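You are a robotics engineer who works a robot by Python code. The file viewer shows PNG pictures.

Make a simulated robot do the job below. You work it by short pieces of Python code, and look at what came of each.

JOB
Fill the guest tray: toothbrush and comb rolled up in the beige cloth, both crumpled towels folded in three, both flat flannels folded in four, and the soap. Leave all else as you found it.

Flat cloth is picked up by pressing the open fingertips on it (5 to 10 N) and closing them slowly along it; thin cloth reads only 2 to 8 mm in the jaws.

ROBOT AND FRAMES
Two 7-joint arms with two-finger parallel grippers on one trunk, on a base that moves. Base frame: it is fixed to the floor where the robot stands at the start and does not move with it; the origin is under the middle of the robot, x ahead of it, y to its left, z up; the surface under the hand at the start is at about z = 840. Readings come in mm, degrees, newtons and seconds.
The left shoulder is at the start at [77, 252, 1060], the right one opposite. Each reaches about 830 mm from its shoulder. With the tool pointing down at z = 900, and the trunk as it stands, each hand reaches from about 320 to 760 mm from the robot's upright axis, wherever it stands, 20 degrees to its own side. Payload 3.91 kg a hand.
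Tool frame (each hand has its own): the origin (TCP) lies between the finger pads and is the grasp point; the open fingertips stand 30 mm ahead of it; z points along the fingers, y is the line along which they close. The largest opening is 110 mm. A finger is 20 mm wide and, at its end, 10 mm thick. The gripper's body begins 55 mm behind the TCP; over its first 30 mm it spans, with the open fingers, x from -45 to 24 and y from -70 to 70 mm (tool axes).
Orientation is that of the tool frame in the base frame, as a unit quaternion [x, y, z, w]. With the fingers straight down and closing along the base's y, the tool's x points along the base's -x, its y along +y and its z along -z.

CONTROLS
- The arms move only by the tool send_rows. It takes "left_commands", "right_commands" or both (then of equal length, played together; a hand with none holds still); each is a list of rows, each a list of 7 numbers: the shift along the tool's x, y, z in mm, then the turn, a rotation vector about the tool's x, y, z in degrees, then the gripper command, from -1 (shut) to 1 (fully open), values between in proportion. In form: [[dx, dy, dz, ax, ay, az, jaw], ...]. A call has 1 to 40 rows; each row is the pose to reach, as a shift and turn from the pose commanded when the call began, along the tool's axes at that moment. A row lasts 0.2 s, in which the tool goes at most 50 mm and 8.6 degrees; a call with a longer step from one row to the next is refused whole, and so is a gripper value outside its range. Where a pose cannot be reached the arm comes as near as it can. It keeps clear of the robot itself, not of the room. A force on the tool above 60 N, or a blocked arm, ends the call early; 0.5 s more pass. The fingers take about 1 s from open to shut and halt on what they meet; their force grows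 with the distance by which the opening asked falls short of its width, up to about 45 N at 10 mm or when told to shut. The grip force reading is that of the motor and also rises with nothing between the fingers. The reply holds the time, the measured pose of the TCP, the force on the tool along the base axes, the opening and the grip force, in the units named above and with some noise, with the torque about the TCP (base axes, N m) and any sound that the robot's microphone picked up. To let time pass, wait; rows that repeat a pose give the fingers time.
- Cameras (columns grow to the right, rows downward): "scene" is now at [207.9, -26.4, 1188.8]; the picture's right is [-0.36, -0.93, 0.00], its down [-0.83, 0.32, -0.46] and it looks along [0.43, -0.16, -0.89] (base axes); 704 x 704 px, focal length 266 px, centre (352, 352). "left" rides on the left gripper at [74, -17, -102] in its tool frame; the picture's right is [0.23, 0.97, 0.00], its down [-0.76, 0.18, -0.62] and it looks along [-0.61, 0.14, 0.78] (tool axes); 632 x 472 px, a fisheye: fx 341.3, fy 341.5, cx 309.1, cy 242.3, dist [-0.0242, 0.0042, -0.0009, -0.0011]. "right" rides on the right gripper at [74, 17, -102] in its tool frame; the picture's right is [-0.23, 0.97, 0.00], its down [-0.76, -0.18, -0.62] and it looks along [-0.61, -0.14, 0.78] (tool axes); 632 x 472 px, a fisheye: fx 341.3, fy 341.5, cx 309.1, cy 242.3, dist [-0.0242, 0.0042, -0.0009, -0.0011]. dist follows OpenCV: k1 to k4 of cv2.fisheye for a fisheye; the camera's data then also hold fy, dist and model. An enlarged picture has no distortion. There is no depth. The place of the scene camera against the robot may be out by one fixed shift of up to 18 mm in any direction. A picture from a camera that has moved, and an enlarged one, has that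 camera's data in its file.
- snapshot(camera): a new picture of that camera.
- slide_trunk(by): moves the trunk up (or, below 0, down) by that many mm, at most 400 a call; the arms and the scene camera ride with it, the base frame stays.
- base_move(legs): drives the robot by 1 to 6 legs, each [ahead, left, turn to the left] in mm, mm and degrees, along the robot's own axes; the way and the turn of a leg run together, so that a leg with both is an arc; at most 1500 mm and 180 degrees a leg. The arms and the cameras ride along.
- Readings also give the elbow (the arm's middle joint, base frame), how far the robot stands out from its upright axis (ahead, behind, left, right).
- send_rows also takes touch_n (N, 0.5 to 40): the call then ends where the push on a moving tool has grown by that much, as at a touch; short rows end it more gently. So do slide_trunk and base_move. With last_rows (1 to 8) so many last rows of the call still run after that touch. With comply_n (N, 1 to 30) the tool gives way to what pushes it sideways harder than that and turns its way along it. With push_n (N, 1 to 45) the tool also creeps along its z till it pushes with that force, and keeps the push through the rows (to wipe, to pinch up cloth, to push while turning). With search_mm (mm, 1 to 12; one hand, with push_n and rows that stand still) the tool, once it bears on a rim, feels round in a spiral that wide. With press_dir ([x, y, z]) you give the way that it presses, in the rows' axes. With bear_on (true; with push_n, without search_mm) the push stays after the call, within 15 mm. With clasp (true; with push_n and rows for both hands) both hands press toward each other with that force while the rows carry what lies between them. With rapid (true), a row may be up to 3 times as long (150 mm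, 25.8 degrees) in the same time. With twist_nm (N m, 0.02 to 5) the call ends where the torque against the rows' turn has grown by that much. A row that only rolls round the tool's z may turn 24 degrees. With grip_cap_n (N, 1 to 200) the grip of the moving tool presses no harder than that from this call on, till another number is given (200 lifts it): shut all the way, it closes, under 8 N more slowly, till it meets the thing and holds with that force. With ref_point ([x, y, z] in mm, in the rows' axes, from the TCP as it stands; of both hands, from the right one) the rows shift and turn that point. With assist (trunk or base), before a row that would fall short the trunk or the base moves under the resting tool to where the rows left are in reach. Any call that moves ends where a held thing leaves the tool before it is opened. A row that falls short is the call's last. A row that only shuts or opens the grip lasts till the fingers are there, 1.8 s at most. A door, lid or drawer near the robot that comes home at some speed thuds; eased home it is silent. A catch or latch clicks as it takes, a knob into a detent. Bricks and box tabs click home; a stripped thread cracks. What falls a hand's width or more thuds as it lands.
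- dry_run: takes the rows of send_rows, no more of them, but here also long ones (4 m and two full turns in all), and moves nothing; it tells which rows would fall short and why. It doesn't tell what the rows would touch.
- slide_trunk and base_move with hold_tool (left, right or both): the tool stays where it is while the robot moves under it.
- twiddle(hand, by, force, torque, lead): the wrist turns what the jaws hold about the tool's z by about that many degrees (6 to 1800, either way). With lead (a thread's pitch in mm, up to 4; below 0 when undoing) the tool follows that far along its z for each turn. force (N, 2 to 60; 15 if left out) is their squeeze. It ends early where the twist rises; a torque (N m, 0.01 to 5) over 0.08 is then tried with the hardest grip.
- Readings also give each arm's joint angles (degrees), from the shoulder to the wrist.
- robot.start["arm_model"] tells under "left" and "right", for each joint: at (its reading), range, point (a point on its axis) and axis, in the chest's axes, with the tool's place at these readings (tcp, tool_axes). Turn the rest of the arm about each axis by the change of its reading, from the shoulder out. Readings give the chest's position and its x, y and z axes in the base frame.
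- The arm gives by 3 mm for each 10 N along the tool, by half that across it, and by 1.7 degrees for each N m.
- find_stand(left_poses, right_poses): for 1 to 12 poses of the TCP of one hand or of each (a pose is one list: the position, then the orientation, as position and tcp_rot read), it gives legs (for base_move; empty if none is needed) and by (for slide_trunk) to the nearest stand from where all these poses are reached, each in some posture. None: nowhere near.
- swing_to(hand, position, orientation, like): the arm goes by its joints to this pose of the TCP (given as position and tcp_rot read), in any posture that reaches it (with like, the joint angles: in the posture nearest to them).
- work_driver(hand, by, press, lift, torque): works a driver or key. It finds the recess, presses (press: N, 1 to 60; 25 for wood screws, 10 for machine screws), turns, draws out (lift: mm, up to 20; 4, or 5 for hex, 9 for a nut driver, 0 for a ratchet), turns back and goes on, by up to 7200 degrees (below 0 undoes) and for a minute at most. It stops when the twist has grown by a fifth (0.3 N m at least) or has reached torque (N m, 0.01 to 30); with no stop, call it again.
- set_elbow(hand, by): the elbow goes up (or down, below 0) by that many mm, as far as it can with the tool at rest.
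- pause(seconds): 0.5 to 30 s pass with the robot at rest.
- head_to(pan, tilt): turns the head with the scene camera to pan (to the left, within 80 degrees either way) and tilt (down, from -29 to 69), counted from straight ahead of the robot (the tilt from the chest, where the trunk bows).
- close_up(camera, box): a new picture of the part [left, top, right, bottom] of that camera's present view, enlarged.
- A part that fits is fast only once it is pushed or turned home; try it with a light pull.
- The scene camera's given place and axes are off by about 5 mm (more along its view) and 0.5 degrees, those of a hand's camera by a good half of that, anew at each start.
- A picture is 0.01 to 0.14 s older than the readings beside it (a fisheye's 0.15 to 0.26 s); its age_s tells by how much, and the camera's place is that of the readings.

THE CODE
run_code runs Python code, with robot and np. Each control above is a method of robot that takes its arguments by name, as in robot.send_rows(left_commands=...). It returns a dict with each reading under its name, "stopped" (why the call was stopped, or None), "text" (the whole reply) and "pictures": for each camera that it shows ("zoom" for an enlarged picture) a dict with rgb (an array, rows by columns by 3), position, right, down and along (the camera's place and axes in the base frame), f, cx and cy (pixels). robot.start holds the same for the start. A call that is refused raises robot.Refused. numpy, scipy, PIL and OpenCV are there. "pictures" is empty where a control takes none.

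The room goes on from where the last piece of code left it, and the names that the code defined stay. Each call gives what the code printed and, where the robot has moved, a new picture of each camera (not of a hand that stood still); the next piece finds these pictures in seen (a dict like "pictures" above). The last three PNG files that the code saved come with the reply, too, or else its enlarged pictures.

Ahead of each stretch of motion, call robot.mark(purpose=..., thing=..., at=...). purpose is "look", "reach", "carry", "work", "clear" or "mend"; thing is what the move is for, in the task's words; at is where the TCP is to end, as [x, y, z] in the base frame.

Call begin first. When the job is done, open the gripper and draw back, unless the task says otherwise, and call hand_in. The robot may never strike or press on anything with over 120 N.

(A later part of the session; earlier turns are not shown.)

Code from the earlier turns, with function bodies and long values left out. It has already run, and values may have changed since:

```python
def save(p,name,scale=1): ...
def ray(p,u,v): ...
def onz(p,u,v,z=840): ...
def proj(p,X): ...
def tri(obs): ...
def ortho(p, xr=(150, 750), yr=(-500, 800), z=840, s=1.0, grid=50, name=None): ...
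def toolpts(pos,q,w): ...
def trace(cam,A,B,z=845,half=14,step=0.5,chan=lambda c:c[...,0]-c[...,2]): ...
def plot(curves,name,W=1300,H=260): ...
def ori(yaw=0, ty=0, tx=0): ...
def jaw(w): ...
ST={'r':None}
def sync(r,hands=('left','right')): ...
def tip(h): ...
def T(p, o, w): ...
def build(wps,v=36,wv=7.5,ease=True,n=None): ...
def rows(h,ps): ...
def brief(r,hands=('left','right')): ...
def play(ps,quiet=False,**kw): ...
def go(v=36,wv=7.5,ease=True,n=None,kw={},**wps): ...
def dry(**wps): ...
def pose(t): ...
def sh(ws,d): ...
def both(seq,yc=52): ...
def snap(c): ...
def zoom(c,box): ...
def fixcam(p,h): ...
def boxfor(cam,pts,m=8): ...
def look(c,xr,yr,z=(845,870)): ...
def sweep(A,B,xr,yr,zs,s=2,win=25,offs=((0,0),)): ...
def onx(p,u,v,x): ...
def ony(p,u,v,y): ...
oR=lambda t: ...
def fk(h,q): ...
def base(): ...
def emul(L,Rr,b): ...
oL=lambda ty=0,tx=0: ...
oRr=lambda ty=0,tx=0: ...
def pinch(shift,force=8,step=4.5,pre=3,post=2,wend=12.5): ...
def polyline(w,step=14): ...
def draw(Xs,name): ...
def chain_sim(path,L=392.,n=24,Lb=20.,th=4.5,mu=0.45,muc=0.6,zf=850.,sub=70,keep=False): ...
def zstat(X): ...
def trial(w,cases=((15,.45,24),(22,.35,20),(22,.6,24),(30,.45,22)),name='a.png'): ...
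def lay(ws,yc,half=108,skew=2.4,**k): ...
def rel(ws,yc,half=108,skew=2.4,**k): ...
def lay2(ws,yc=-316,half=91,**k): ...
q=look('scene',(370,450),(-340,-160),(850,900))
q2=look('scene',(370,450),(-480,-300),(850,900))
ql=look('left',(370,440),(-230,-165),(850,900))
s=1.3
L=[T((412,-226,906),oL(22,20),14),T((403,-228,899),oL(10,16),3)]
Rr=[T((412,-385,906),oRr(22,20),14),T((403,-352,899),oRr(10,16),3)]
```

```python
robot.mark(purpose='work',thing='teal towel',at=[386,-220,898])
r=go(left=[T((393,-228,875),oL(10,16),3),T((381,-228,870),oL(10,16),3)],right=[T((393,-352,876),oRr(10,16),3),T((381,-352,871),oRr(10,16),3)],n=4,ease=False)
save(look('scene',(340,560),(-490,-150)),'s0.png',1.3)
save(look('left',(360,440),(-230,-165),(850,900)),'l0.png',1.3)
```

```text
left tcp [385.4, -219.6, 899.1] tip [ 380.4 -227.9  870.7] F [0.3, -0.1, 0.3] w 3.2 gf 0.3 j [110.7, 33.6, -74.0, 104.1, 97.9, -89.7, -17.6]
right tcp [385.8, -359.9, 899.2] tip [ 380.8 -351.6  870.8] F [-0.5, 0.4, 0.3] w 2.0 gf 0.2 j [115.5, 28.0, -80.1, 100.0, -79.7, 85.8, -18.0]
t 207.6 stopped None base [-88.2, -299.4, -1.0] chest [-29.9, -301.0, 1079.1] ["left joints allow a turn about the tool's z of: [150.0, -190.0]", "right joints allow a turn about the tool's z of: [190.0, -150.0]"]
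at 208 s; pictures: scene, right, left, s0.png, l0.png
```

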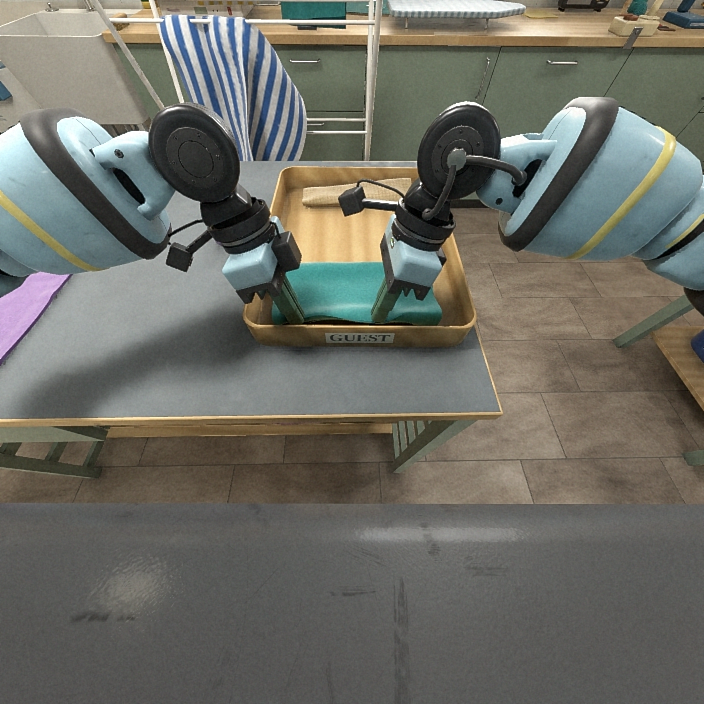

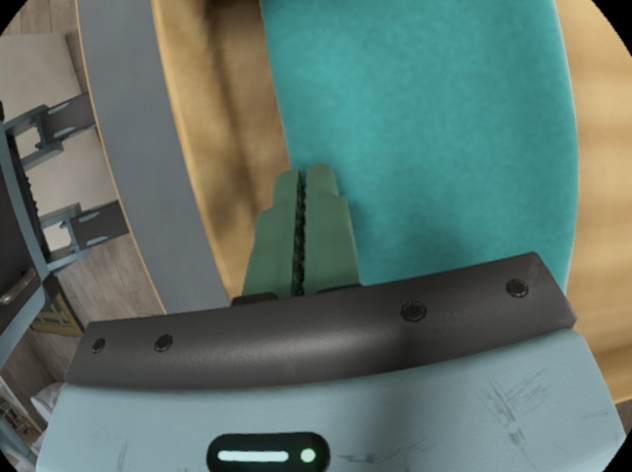

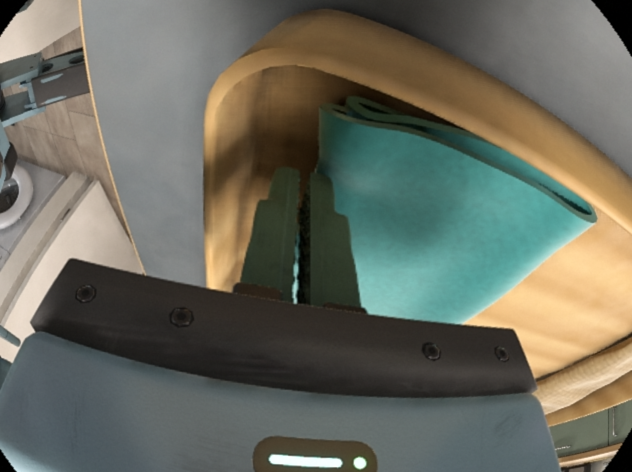

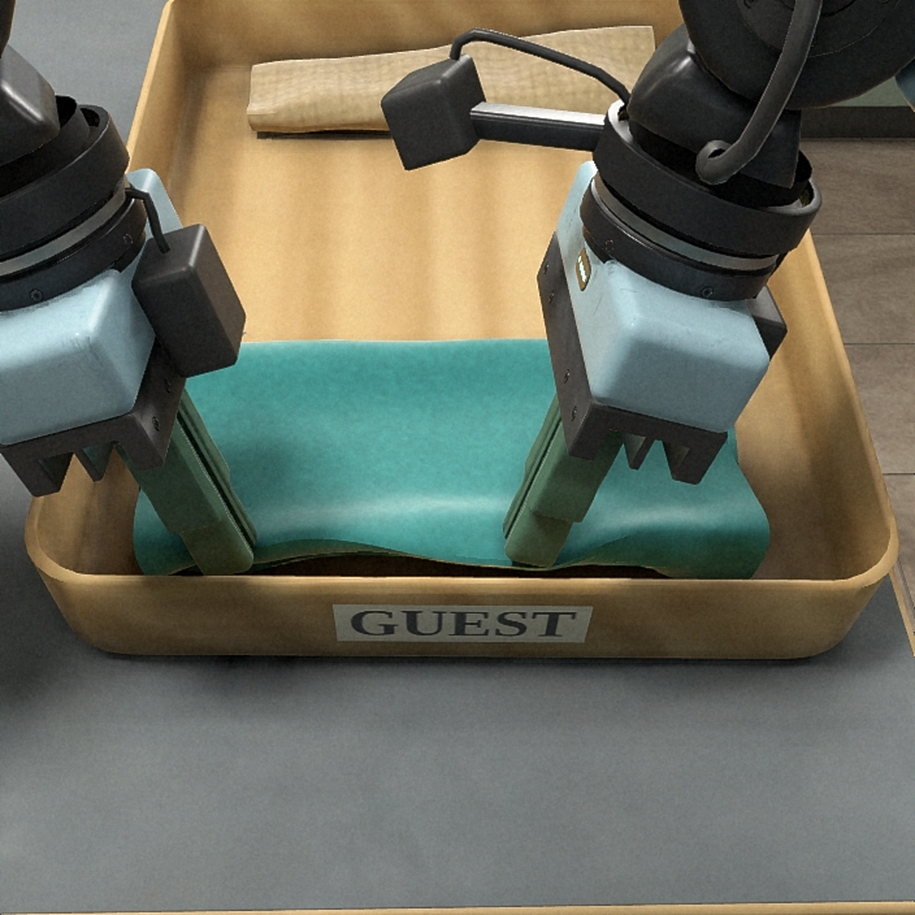

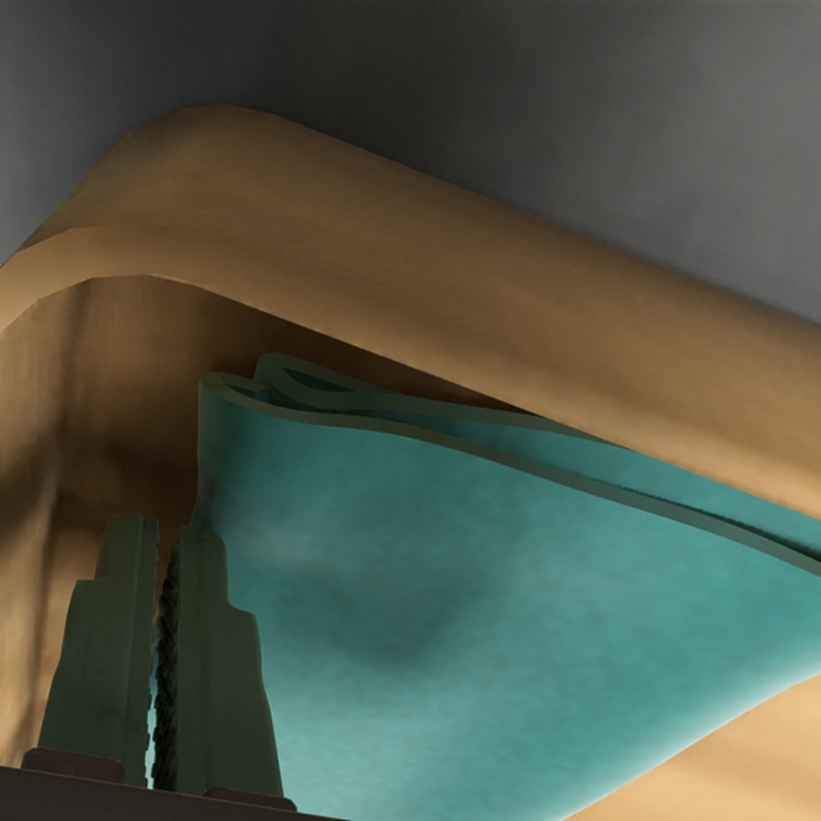

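```python
robot.mark(purpose='clear',thing='teal towel',at=[385,-195,960])
r=go(left=[T((378,-226,890),oL(10,16),8),T((380,-205,930),oL(8,14),25)],right=[T((378,-355,890),oRr(10,16),8),T((380,-400,930),oRr(8,14),25)])
save(look('scene',(340,560),(-490,-150)),'s0.png',1.3)
save(look('left',(360,440),(-230,-165),(850,900)),'l0.png',1.3)
```

```text
left tcp [383.3, -197.1, 959.0] tip [ 379.3 -204.4  930.2] F [-0.3, 0.2, -0.3] w 25.2 gf 0.1 j [117.2, 35.8, -71.4, 105.6, 102.6, -95.2, -16.5]
right tcp [383.2, -407.0, 959.4] tip [ 379.2 -399.8  930.6] F [-0.6, 0.3, 0.3] w 25.0 gf 0.1 j [121.0, 33.9, -76.2, 103.4, -75.3, 92.7, -18.6]
t 208.9 stopped None base [-88.2, -299.4, -1.0] chest [-30.1, -300.9, 1079.0] ["left joints allow a turn about the tool's z of: [150.0, -190.0]", "right joints allow a turn about the tool's z of: [220.0, -150.0]"]
at 209 s; pictures: scene, right, left, s0.png, l0.png
```

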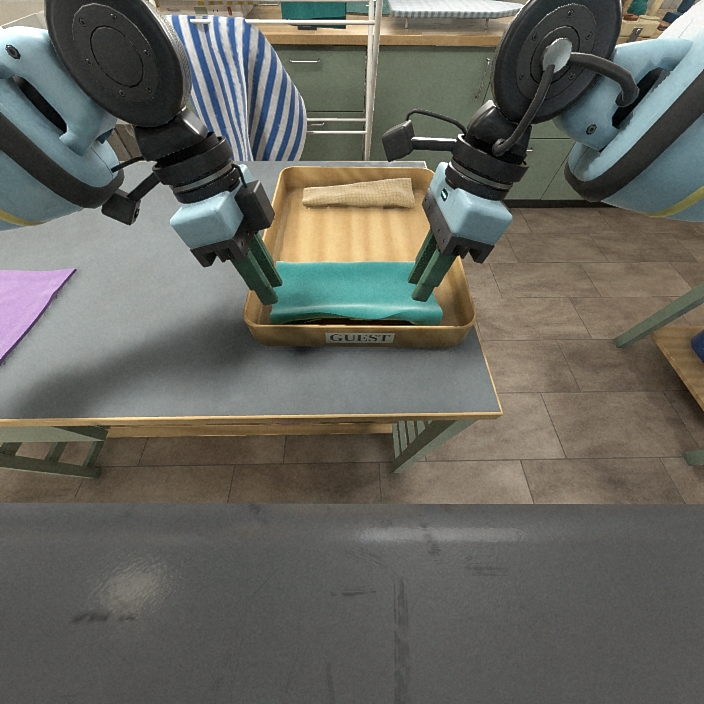

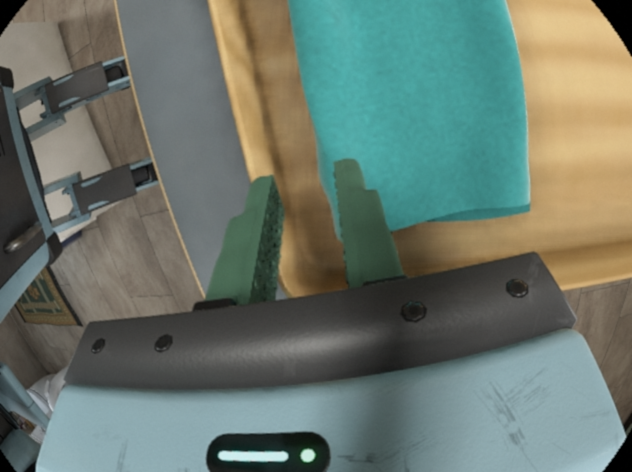

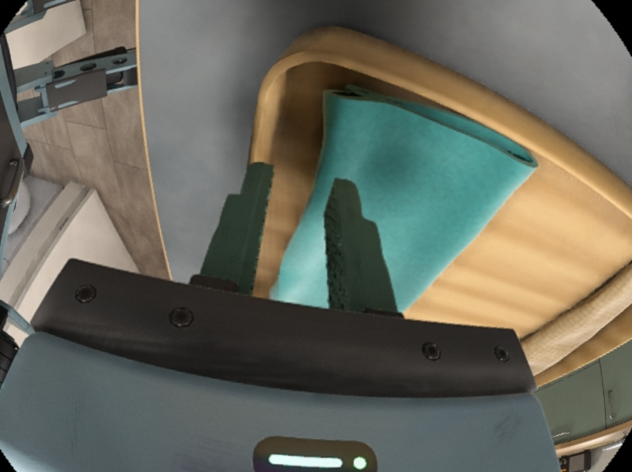

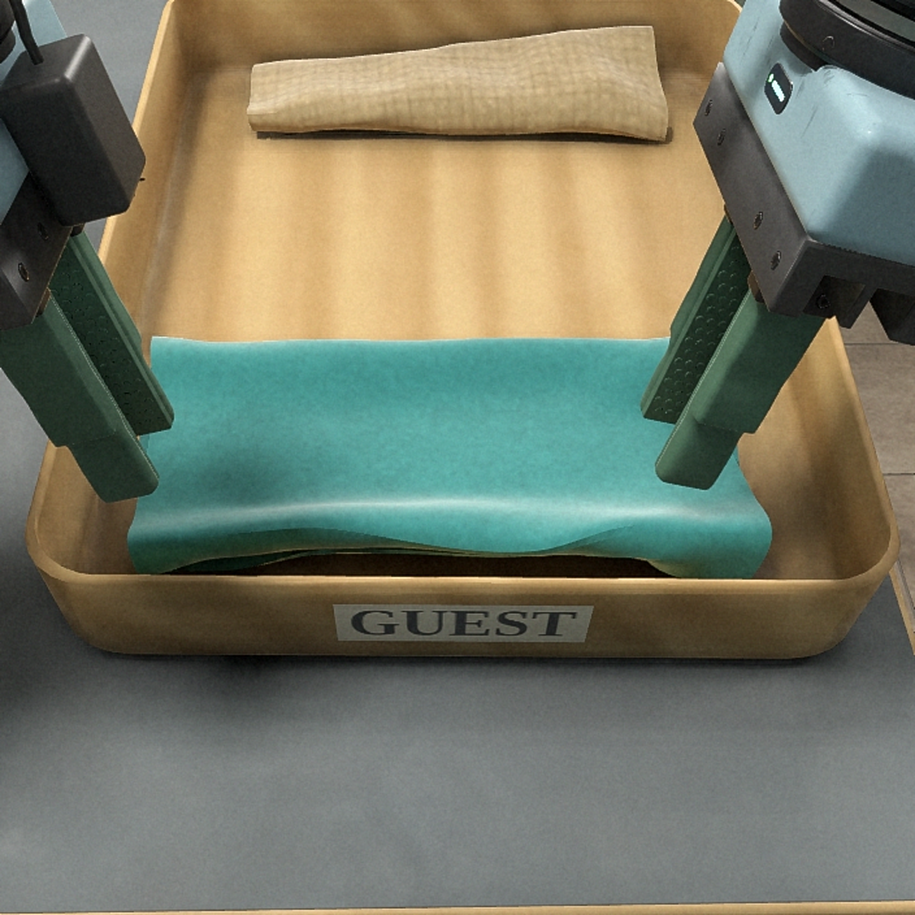

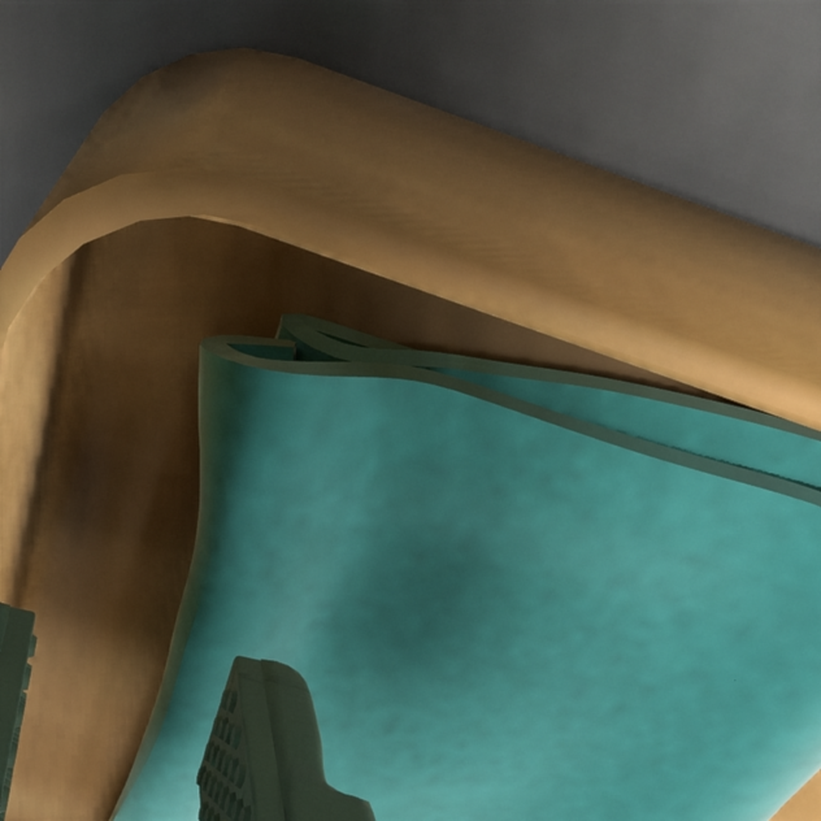

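```python
print([l for l in ST['r']['text'].split('\n') if l.startswith(('trunk','stands'))])
robot.mark(purpose='reach',thing='white towel',at=[420,730,960])
r=robot.base_move(legs=[[28,903,1]]); sync(r); brief(r)
pw=look('scene',(540,860),(460,790),(845,880)); save(pw,'s0.png',1.4)
ortho(pw,(540,860),(460,790),848,3,50,'o0.png');
```

```text
['trunk travel left (down, up): [-331.0, 183.0]', 'stands out: [550.0, 310.0, 500.0, 480.0]']
left tcp [414.3, 727.7, 958.8] tip [410.5 720.2 930. ] F [-0.2, 0.0, -0.3] w 25.2 gf 0.1 j [117.2, 35.8, -71.4, 105.6, 102.6, -95.2, -16.5]
right tcp [419.9, 518.1, 959.1] tip [415.7 525.3 930.3] F [-0.2, 0.1, 0.3] w 25.0 gf 0.2 j [121.0, 33.9, -76.2, 103.2, -75.3, 92.7, -18.7]
t 217.2 stopped None base [-51.9, 614.5, 0.5] chest [3.7, 614.7, 1079.1] []
at 217 s; pictures: scene, right, left, s0.png, o0.png
```

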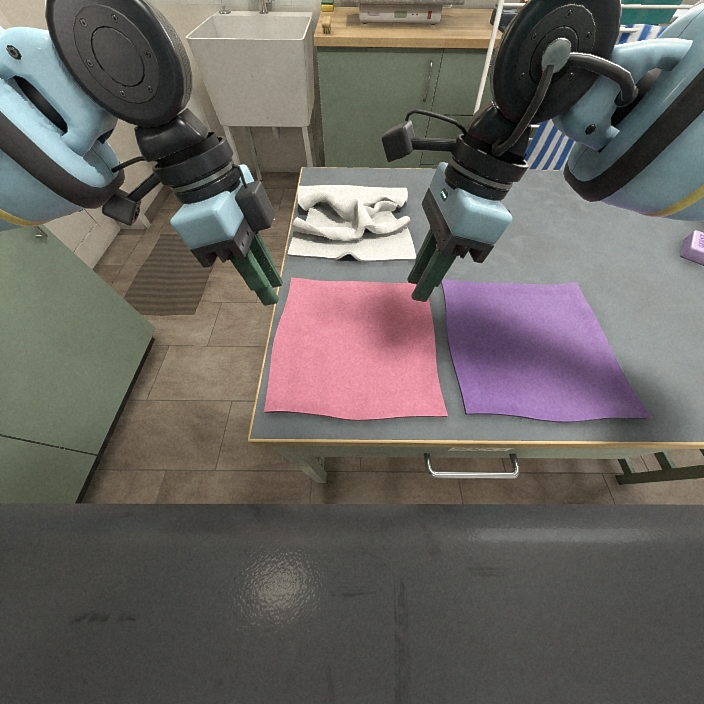

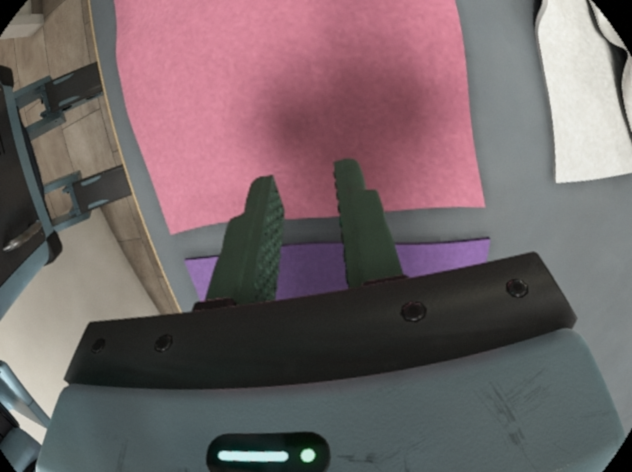

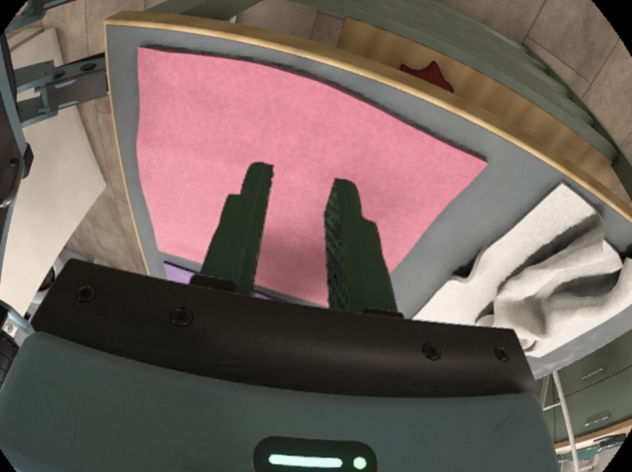

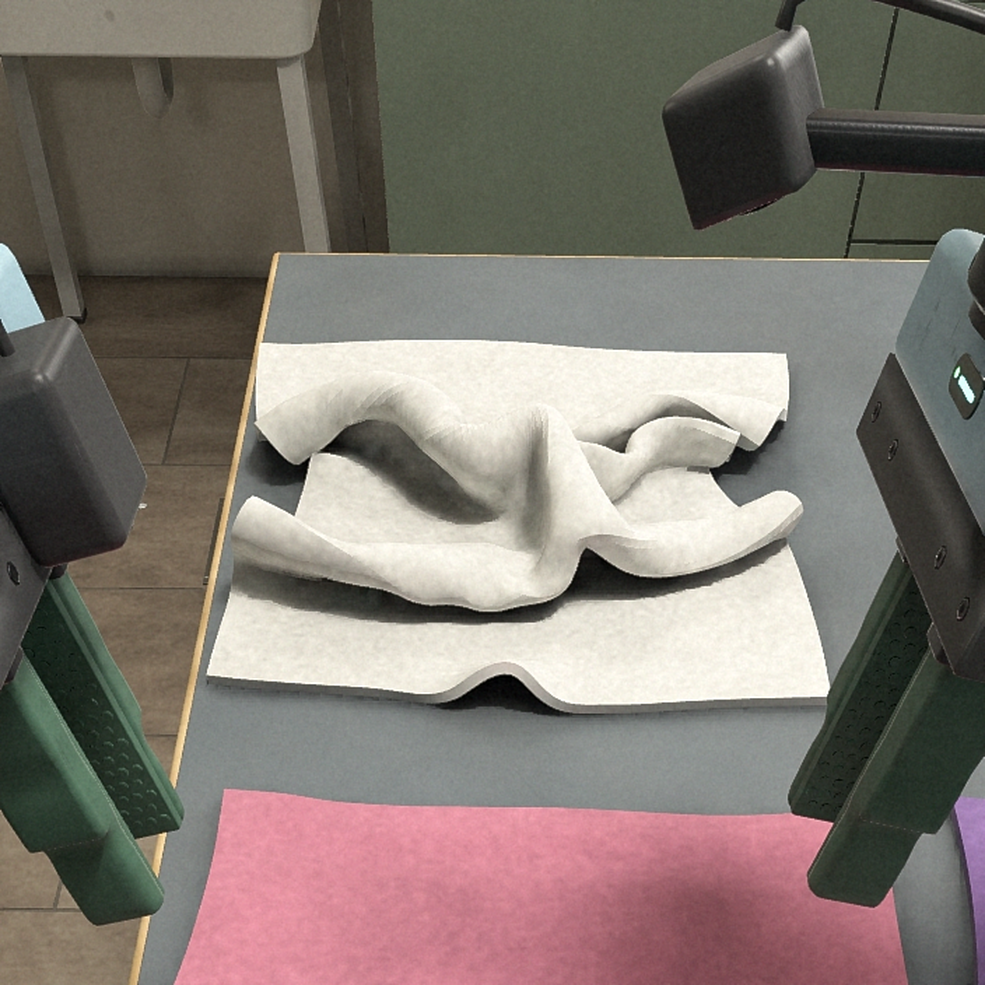

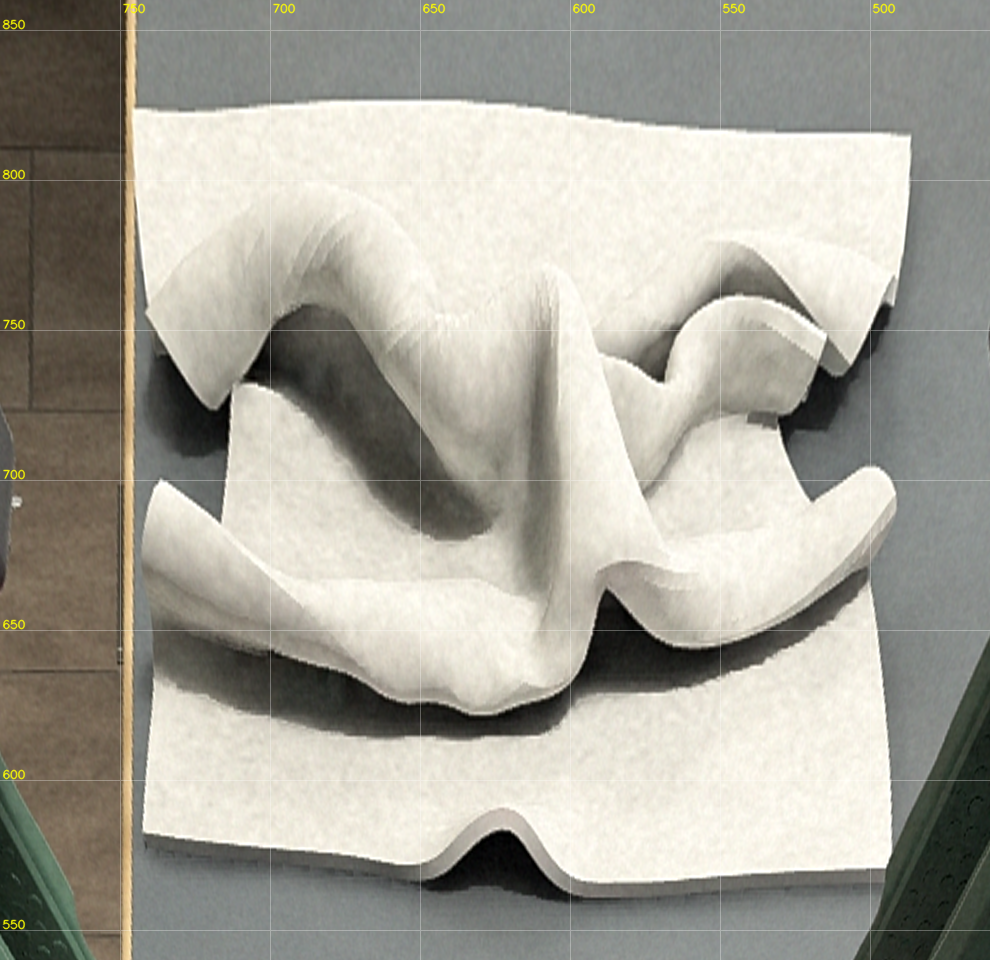

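```python
ql=look('left',(560,620),(710,760),(845,850)); qr=look('right',(550,610),(475,530),(845,850))
a=ortho(ql,(550,630),(690,770),848.5,5,10); b=ortho(qr,(540,620),(470,550),848.5,5,10)
save(np.hstack([a,b]),'o0.png',1.3)
o0=lambda t:ori(0,t,0)
def two(ws,yc,half,dz=0): 
    return [T((x,yc+half,z-dz),o0(t),0) for x,z,t in ws],[T((x,yc-half,z-dz),o0(t),0) for x,z,t in ws]
for dz in (0,180):
  for t in (-20,-35,-50):
    L,Rr=two([(600,900,-18),(640,1100,t),(660,1250,t),(660,1330,t),(715,1290,t),(545,1180,t),(700,1020,t),(560,880,-18)],617,92,dz)
    print('dz',dz,'t',t); dry(left=L,right=Rr)
```

```text
dz 0 t -20
left hand would fall short: row 3, 4, 5, 6, 7 (row 3: the arm is stretched; short by 101.0 mm and 0.0 degrees; another posture of the arm reaches the last pose; with assist the robot looks for a place from which the rows are in reach)
right hand would fall short: row 3, 4, 5, 6 (row 3: the arm is stretched; short by 98.0 mm and 0.0 degrees; another posture of the arm reaches the last pose; with assist the robot looks for a place from which the rows are in reach)
dz 0 t -35
left hand would fall short: row 3, 4, 5, 6 (row 3: the arm would meet the robot's body; short by 12.0 mm and 0.0 degrees; another posture of the arm reaches the last pose; with assist the robot looks for a place from which the rows are in reach)
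right hand would fall short: row 3, 4, 5, 6 (row 3: the arm would meet the robot's body; short by 12.0 mm and 0.0 degrees; another posture of the arm reaches the last pose; with assist the robot looks for a place from which the rows are in reach)
dz 0 t -50
left hand would fall short: row 5 (row 5: the arm would meet the robot's body; short by 67.0 mm and 0.0 degrees; another posture of the arm reaches the last pose; with assist the robot looks for a place from which the rows are in reach)
right hand would fall short: row 5 (row 5: the arm would meet the robot's body; short by 67.0 mm and 0.0 degrees; another posture of the arm reaches the last pose; with assist the robot looks for a place from which the rows are in reach)
dz 180 t -20
left hand would fall short: row 4, 5, 6 (row 4: the arm is stretched; short by 26.0 mm and 0.0 degrees; another posture of the arm reaches the last pose; with assist the robot looks for a place from which the rows are in reach)
right hand would fall short: row 4, 5, 6 (row 4: the arm would meet the robot's body; short by 24.0 mm and 0.0 degrees; another posture of the arm reaches the last pose; with assist the robot looks for a place from which the rows are in reach)
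dz 180 t -35
every row is in reach
dz 180 t -50
every row is in reach
at 217 s; pictures: scene, o0.png
```

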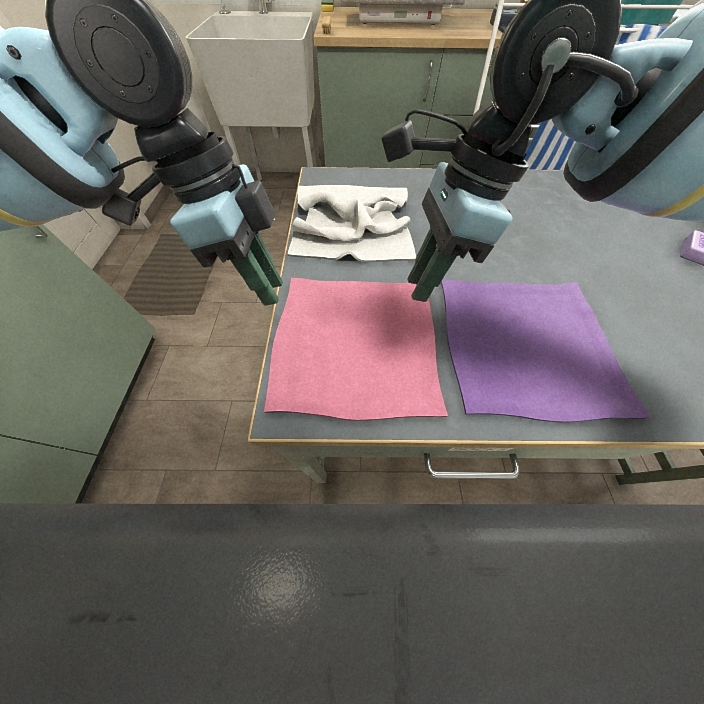

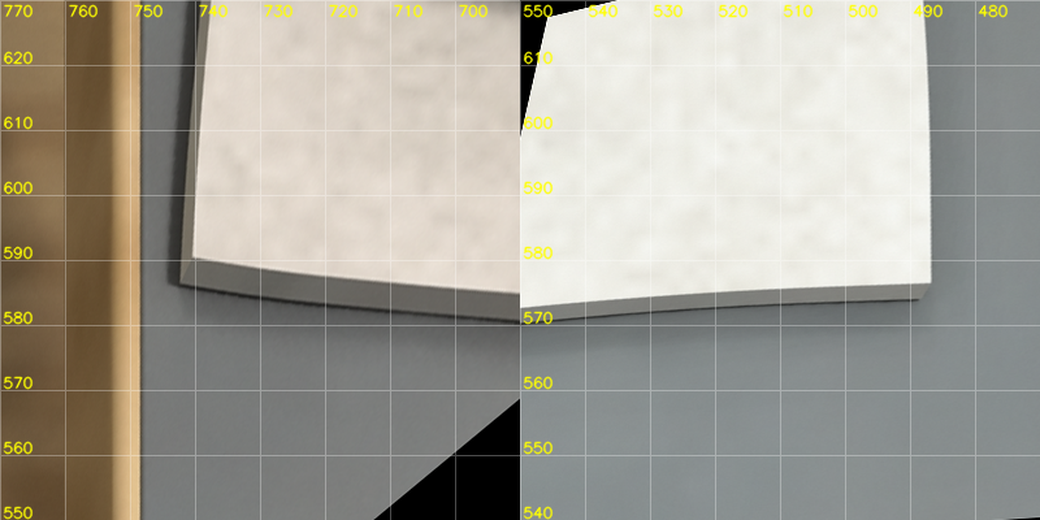

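```python
robot.mark(purpose='reach',thing='white towel',at=[595,718,880])
L=[T((520,719,915),ori(-35,-8,-5),34),T((603,717,868),o0(-18),36)]
Rr=[T((515,517,915),ori(-35,-8,5),34),T((591,513,868),o0(-18),36)]
r=go(left=L,right=Rr)
ql=look('left',(570,630),(690,760),(845,850)); qr=look('right',(555,615),(475,545),(845,850))
a=ortho(ql,(560,640),(690,770),849,5,10); b=ortho(qr,(550,630),(470,550),849,5,10)
save(np.hstack([a,b]),'o0.png',1.3)
```

```text
left tcp [593.8, 718.3, 896.4] tip [603.  718.3 867.9] F [-0.1, 0.2, -0.4] w 34.2 gf 0.0 j [118.0, 20.4, -82.4, 77.5, 70.2, -85.3, 56.4]
right tcp [582.3, 513.1, 896.4] tip [591.5 513.  867.8] F [-0.5, 0.0, 0.5] w 34.1 gf 0.1 j [121.1, 22.5, -87.3, 81.4, -106.4, 83.2, -120.1]
t 220.7 stopped None base [-51.9, 614.6, 0.5] chest [3.6, 615.1, 1079.4] ["left joints allow a turn about the tool's z of: [230.0, -120.0]", "right joints allow a turn about the tool's z of: [320.0, -50.0]"]
at 221 s; pictures: scene, right, left, o0.png
```

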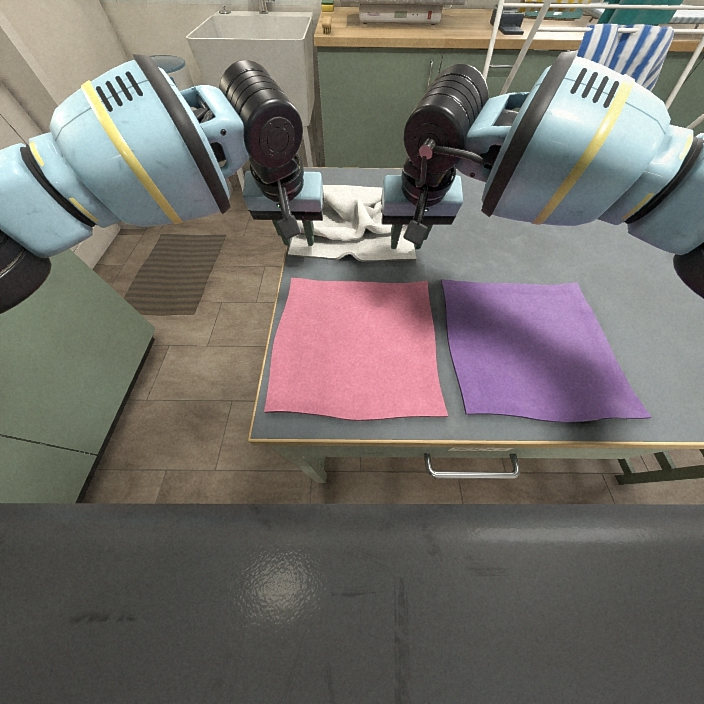

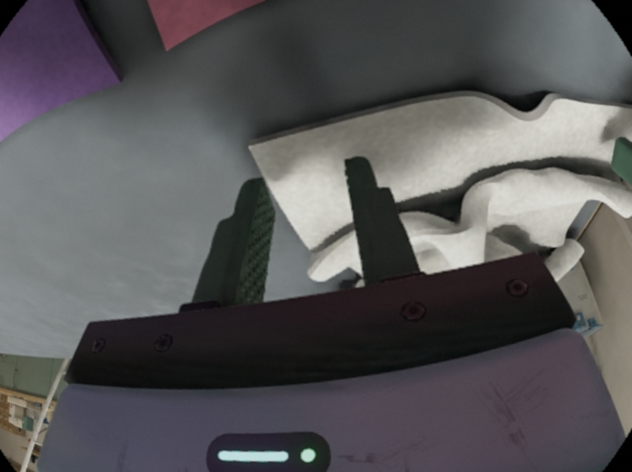

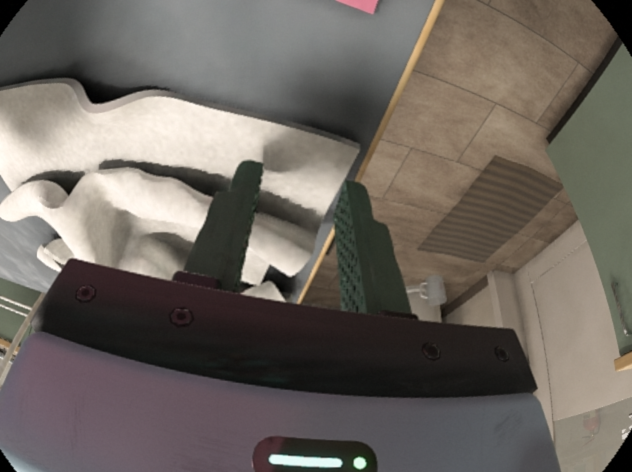

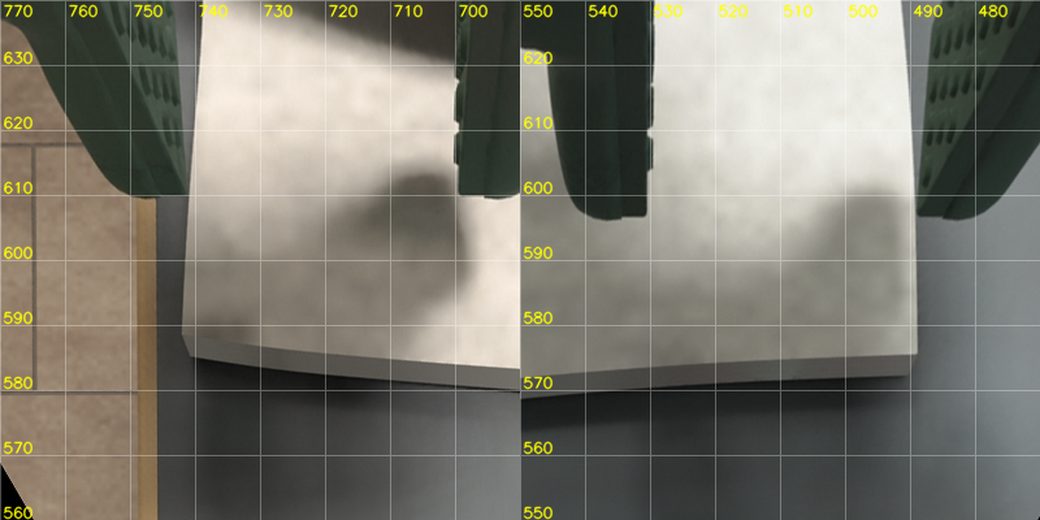

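```python
r=go(left=[T((604,718,853),o0(-18),36)],right=[T((592,512,853),o0(-18),36)],n=2,ease=False)
r=pinch({'left':(0,-10,0),'right':(0,10,0)},force=8)
save(look('left',(570,640),(670,750),(845,870)),'l0.png',1.2); save(look('right',(560,630),(480,560),(845,870)),'r0.png',1.2)
```

```text
left tcp [594.6, 718.4, 881.6] tip [603.8 718.4 853.1] F [-0.2, 0.1, 0.1] w 34.2 gf 0.1 j [116.6, 20.3, -82.8, 77.2, 69.1, -84.1, 56.3]
right tcp [582.3, 512.0, 881.6] tip [591.5 512.  853. ] F [-0.4, 0.9, 0.5] w 34.1 gf 0.1 j [119.8, 22.7, -87.9, 81.5, -107.4, 82.0, -119.8]
t 221.5 stopped None base [-51.9, 614.6, 0.5] chest [3.5, 615.1, 1079.4] ["left joints allow a turn about the tool's z of: [230.0, -120.0]", "right joints allow a turn about the tool's z of: [320.0, -50.0]"]
left tcp [594.4, 709.8, 878.9] tip [603.8 709.8 850.4] F [-1.5, 3.3, 7.8] w 4.8 gf 10.0 j [116.2, 19.0, -82.7, 76.4, 68.3, -84.0, 56.9]
right tcp [581.9, 520.9, 877.9] tip [591.4 520.7 849.4] F [0.3, -2.7, 8.4] w 4.7 gf 5.6 j [119.4, 21.3, -88.3, 80.9, -108.4, 81.6, -118.7]
t 224.0 stopped None base [-51.9, 614.6, 0.5] chest [2.5, 614.9, 1079.4] ["left joints allow a turn about the tool's z of: [230.0, -120.0]", "right joints allow a turn about the tool's z of: [320.0, -50.0]"]
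at 224 s; pictures: scene, right, left, l0.png, r0.png
```

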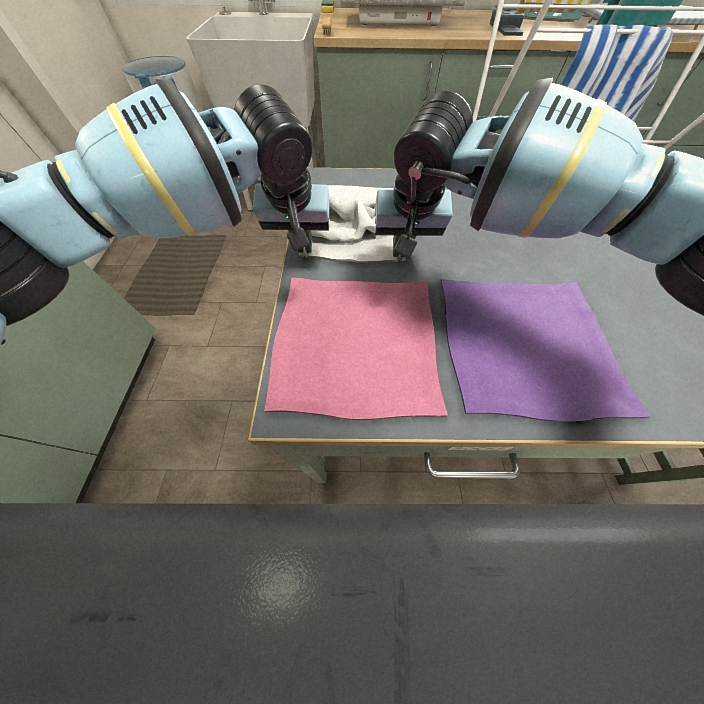

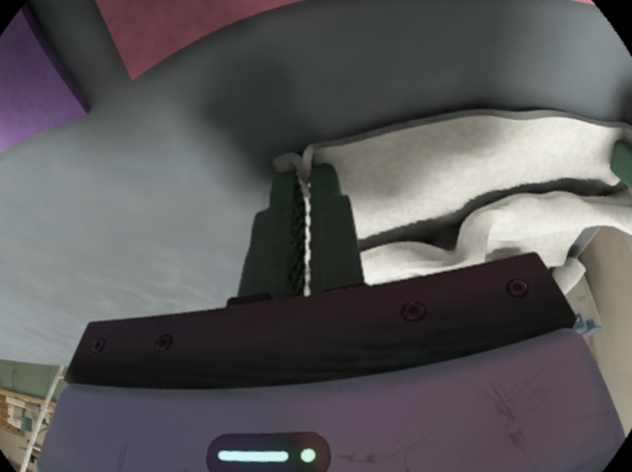

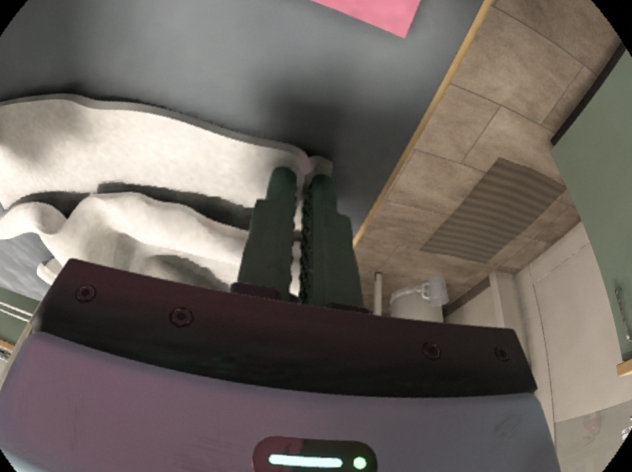

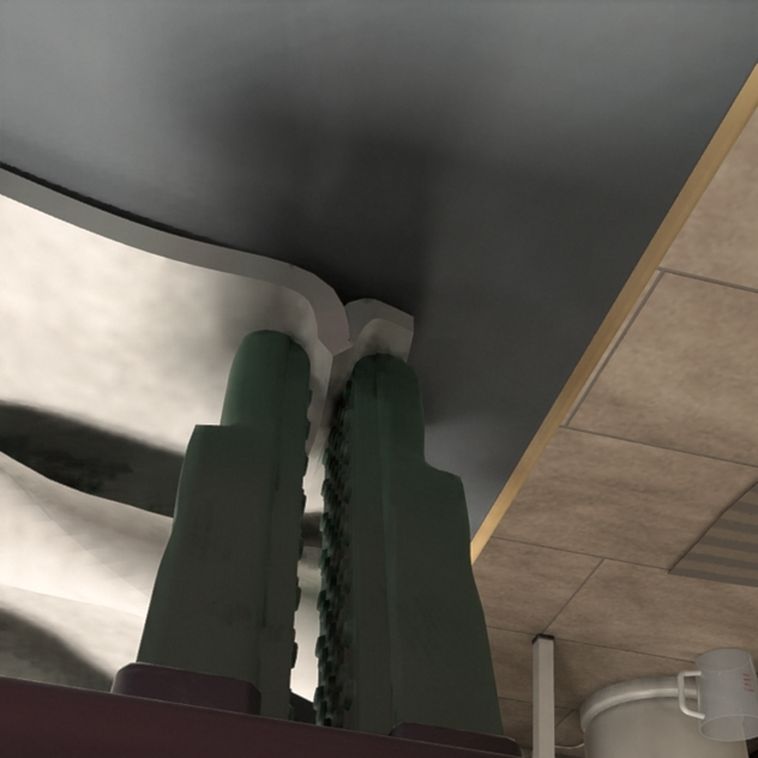

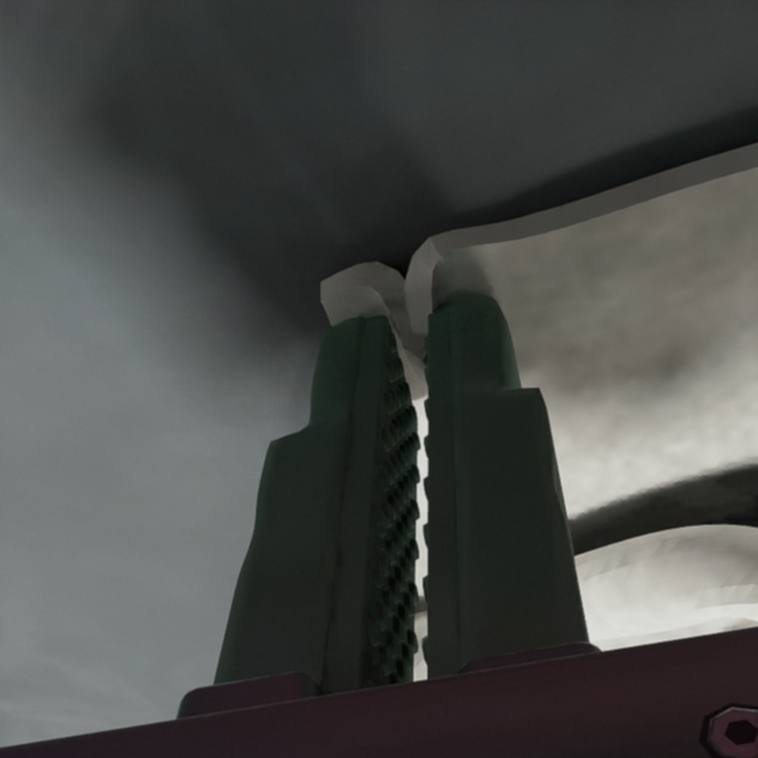

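```python
robot.mark(purpose='carry',thing='white towel',at=[640,710,1355])
yc=615.3; half=94.5
L=[T((606,709.8,880),o0(-19),0),T((630,709.8,1000),o0(-26),0),T((660,709.8,1150),o0(-35),0)]
Rr=[T((595,520.8,880),o0(-19),0),T((625,520.8,1000),o0(-26),0),T((660,520.8,1150),o0(-35),0)]
r=go(left=L,right=Rr,v=[18,30,34])
if min(r['left_width'],r['right_width'])>2 and not r['stopped']:
    r=robot.slide_trunk(by=178); sync(r); brief(r)
save(look('scene',(600,720),(450,780),(845,1340)),'s0.png',1.4)
```

```text
left tcp [644.9, 708.5, 1169.2] tip [ 661.9  708.4 1144.5] F [0.0, -0.1, -0.6] w 4.7 gf 8.9 j [141.2, 8.9, -73.9, 53.1, 70.2, -91.4, 41.5]
right tcp [646.0, 522.6, 1169.5] tip [ 663.   522.9 1144.8] F [-0.3, 0.9, 0.3] w 2.9 gf 44.8 j [143.6, 10.3, -79.5, 53.8, -104.8, 88.8, -137.7]
t 226.9 stopped None base [-51.9, 614.6, 0.5] chest [3.9, 614.9, 1079.2] ["left joints allow a turn about the tool's z of: [210.0, -130.0]", "right joints allow a turn about the tool's z of: [330.0, -30.0]"]
left tcp [647.7, 708.7, 1310.3] tip [ 664.7  708.6 1285.6] F [0.3, 0.3, -0.9] w 4.7 gf 9.5 j [125.9, -0.1, -77.1, 31.1, 71.8, -83.9, 30.3]
right tcp [648.7, 522.2, 1310.1] tip [ 665.7  522.4 1285.4] F [-0.2, 0.6, 0.6] w 2.9 gf 45.2 j [127.1, 1.2, -82.0, 32.5, -103.4, 82.7, -148.9]
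t 229.8 stopped None base [-51.9, 614.6, 0.5] chest [-40.3, 614.9, 1228.8] ['right hand out of reach, approached as far as the arm can: row 1']
at 230 s; pictures: scene, right, left, s0.png
```

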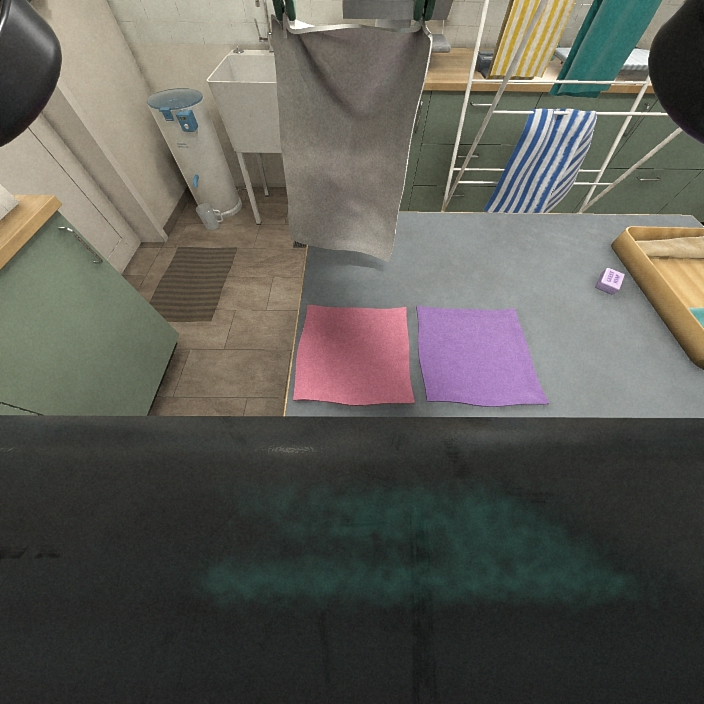

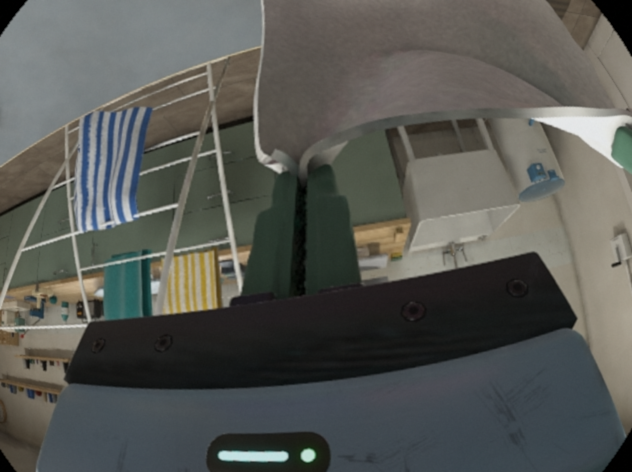

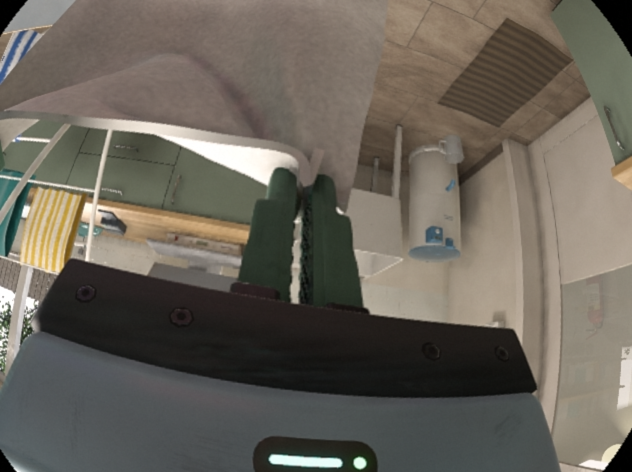

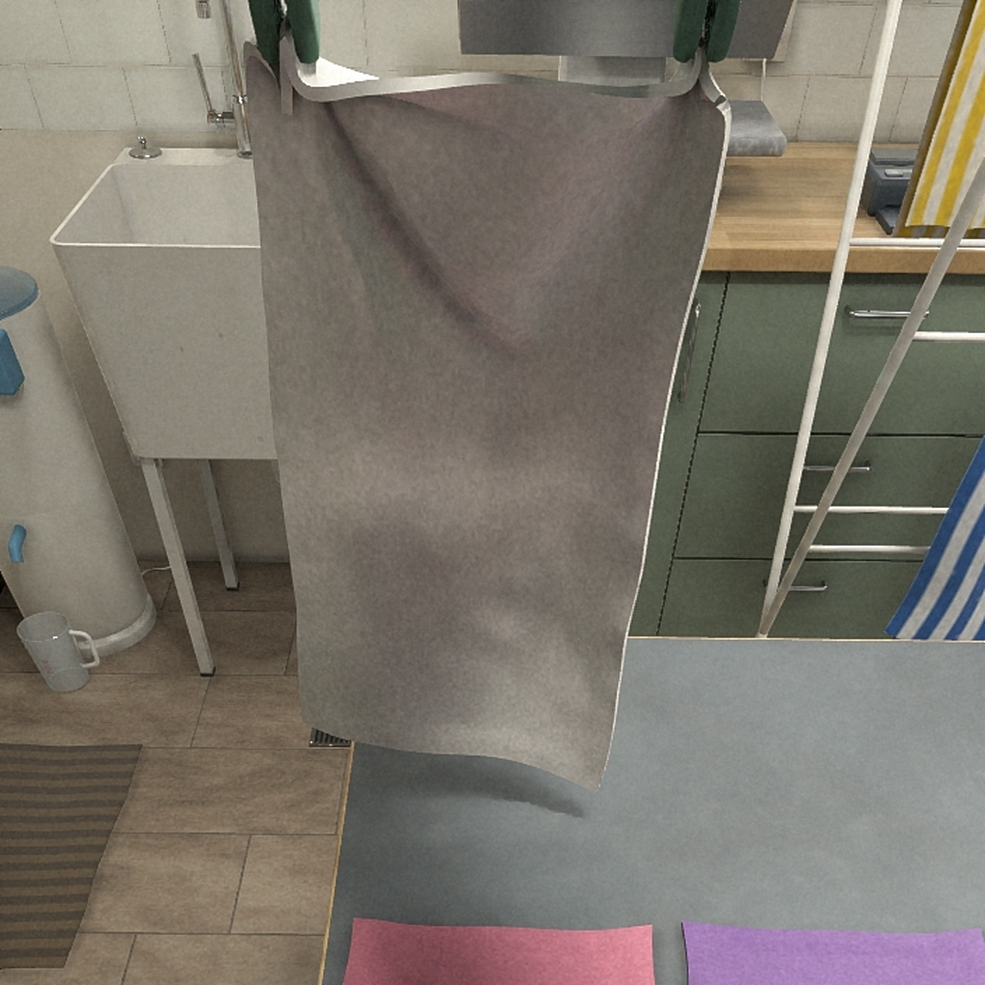

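```python
print([l for l in ST['r']['text'].split('\n') if l.startswith(('trunk','stands','chest','head'))])
qs=look('scene',(620,740),(460,770),(845,920)); ql=look('left',(620,740),(460,770),(845,920)); qr=look('right',(620,740),(460,770),(845,920))
save(qs,'s0.png',1.2); save(ql,'l0.png',1.2); save(qr,'r0.png',1.2)
print(qs['position'],ql['position'],qr['position'])
```

```text
['trunk travel left (down, up): [-477.0, 38.0]', 'stands out: [730.0, 280.0, 310.0, 310.0]', 'chest position: [-40.3, 614.9, 1228.8]', 'chest axes: [[0.9619, 0.0044, -0.2735], [-0.0046, 1.0, 0.0], [0.2735, 0.0012, 0.9619]]', 'head pan, tilt: [-0.1, 60.1]']
Traceback (most recent call last):
  File "code90", line 2, in <module>
    qs=look('scene',(620,740),(460,770),(845,920)); ql=look('left',(620,740),(460,770),(845,920)); qr=look('right',(620,740),(460,770),(845,920))
                                                       ~~~~^^^^^^^^^^^^^^^^^^^^^^^^^^^^^^^^^^^^^^
  File "code30", line 7, in look
    p=snap(c); b=boxfor(p,[(x,y,zz) for x in xr for y in yr for zz in z]); q=zoom(c,b)
                                                                             ~~~~^^^^^
  File "code17", line 12, in zoom
    def zoom(c,box): return robot.close_up(camera=c,box=[int(b) for b in box])['pictures']['zoom']
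                            ~~~~~~~~~~~~~~^^^^^^^^^^^^^^^^^^^^^^^^^^^^^^^^^^^^
Refused: -9 is not a number from 0 to 472
at 233 s; pictures: 407_zoom.png
```

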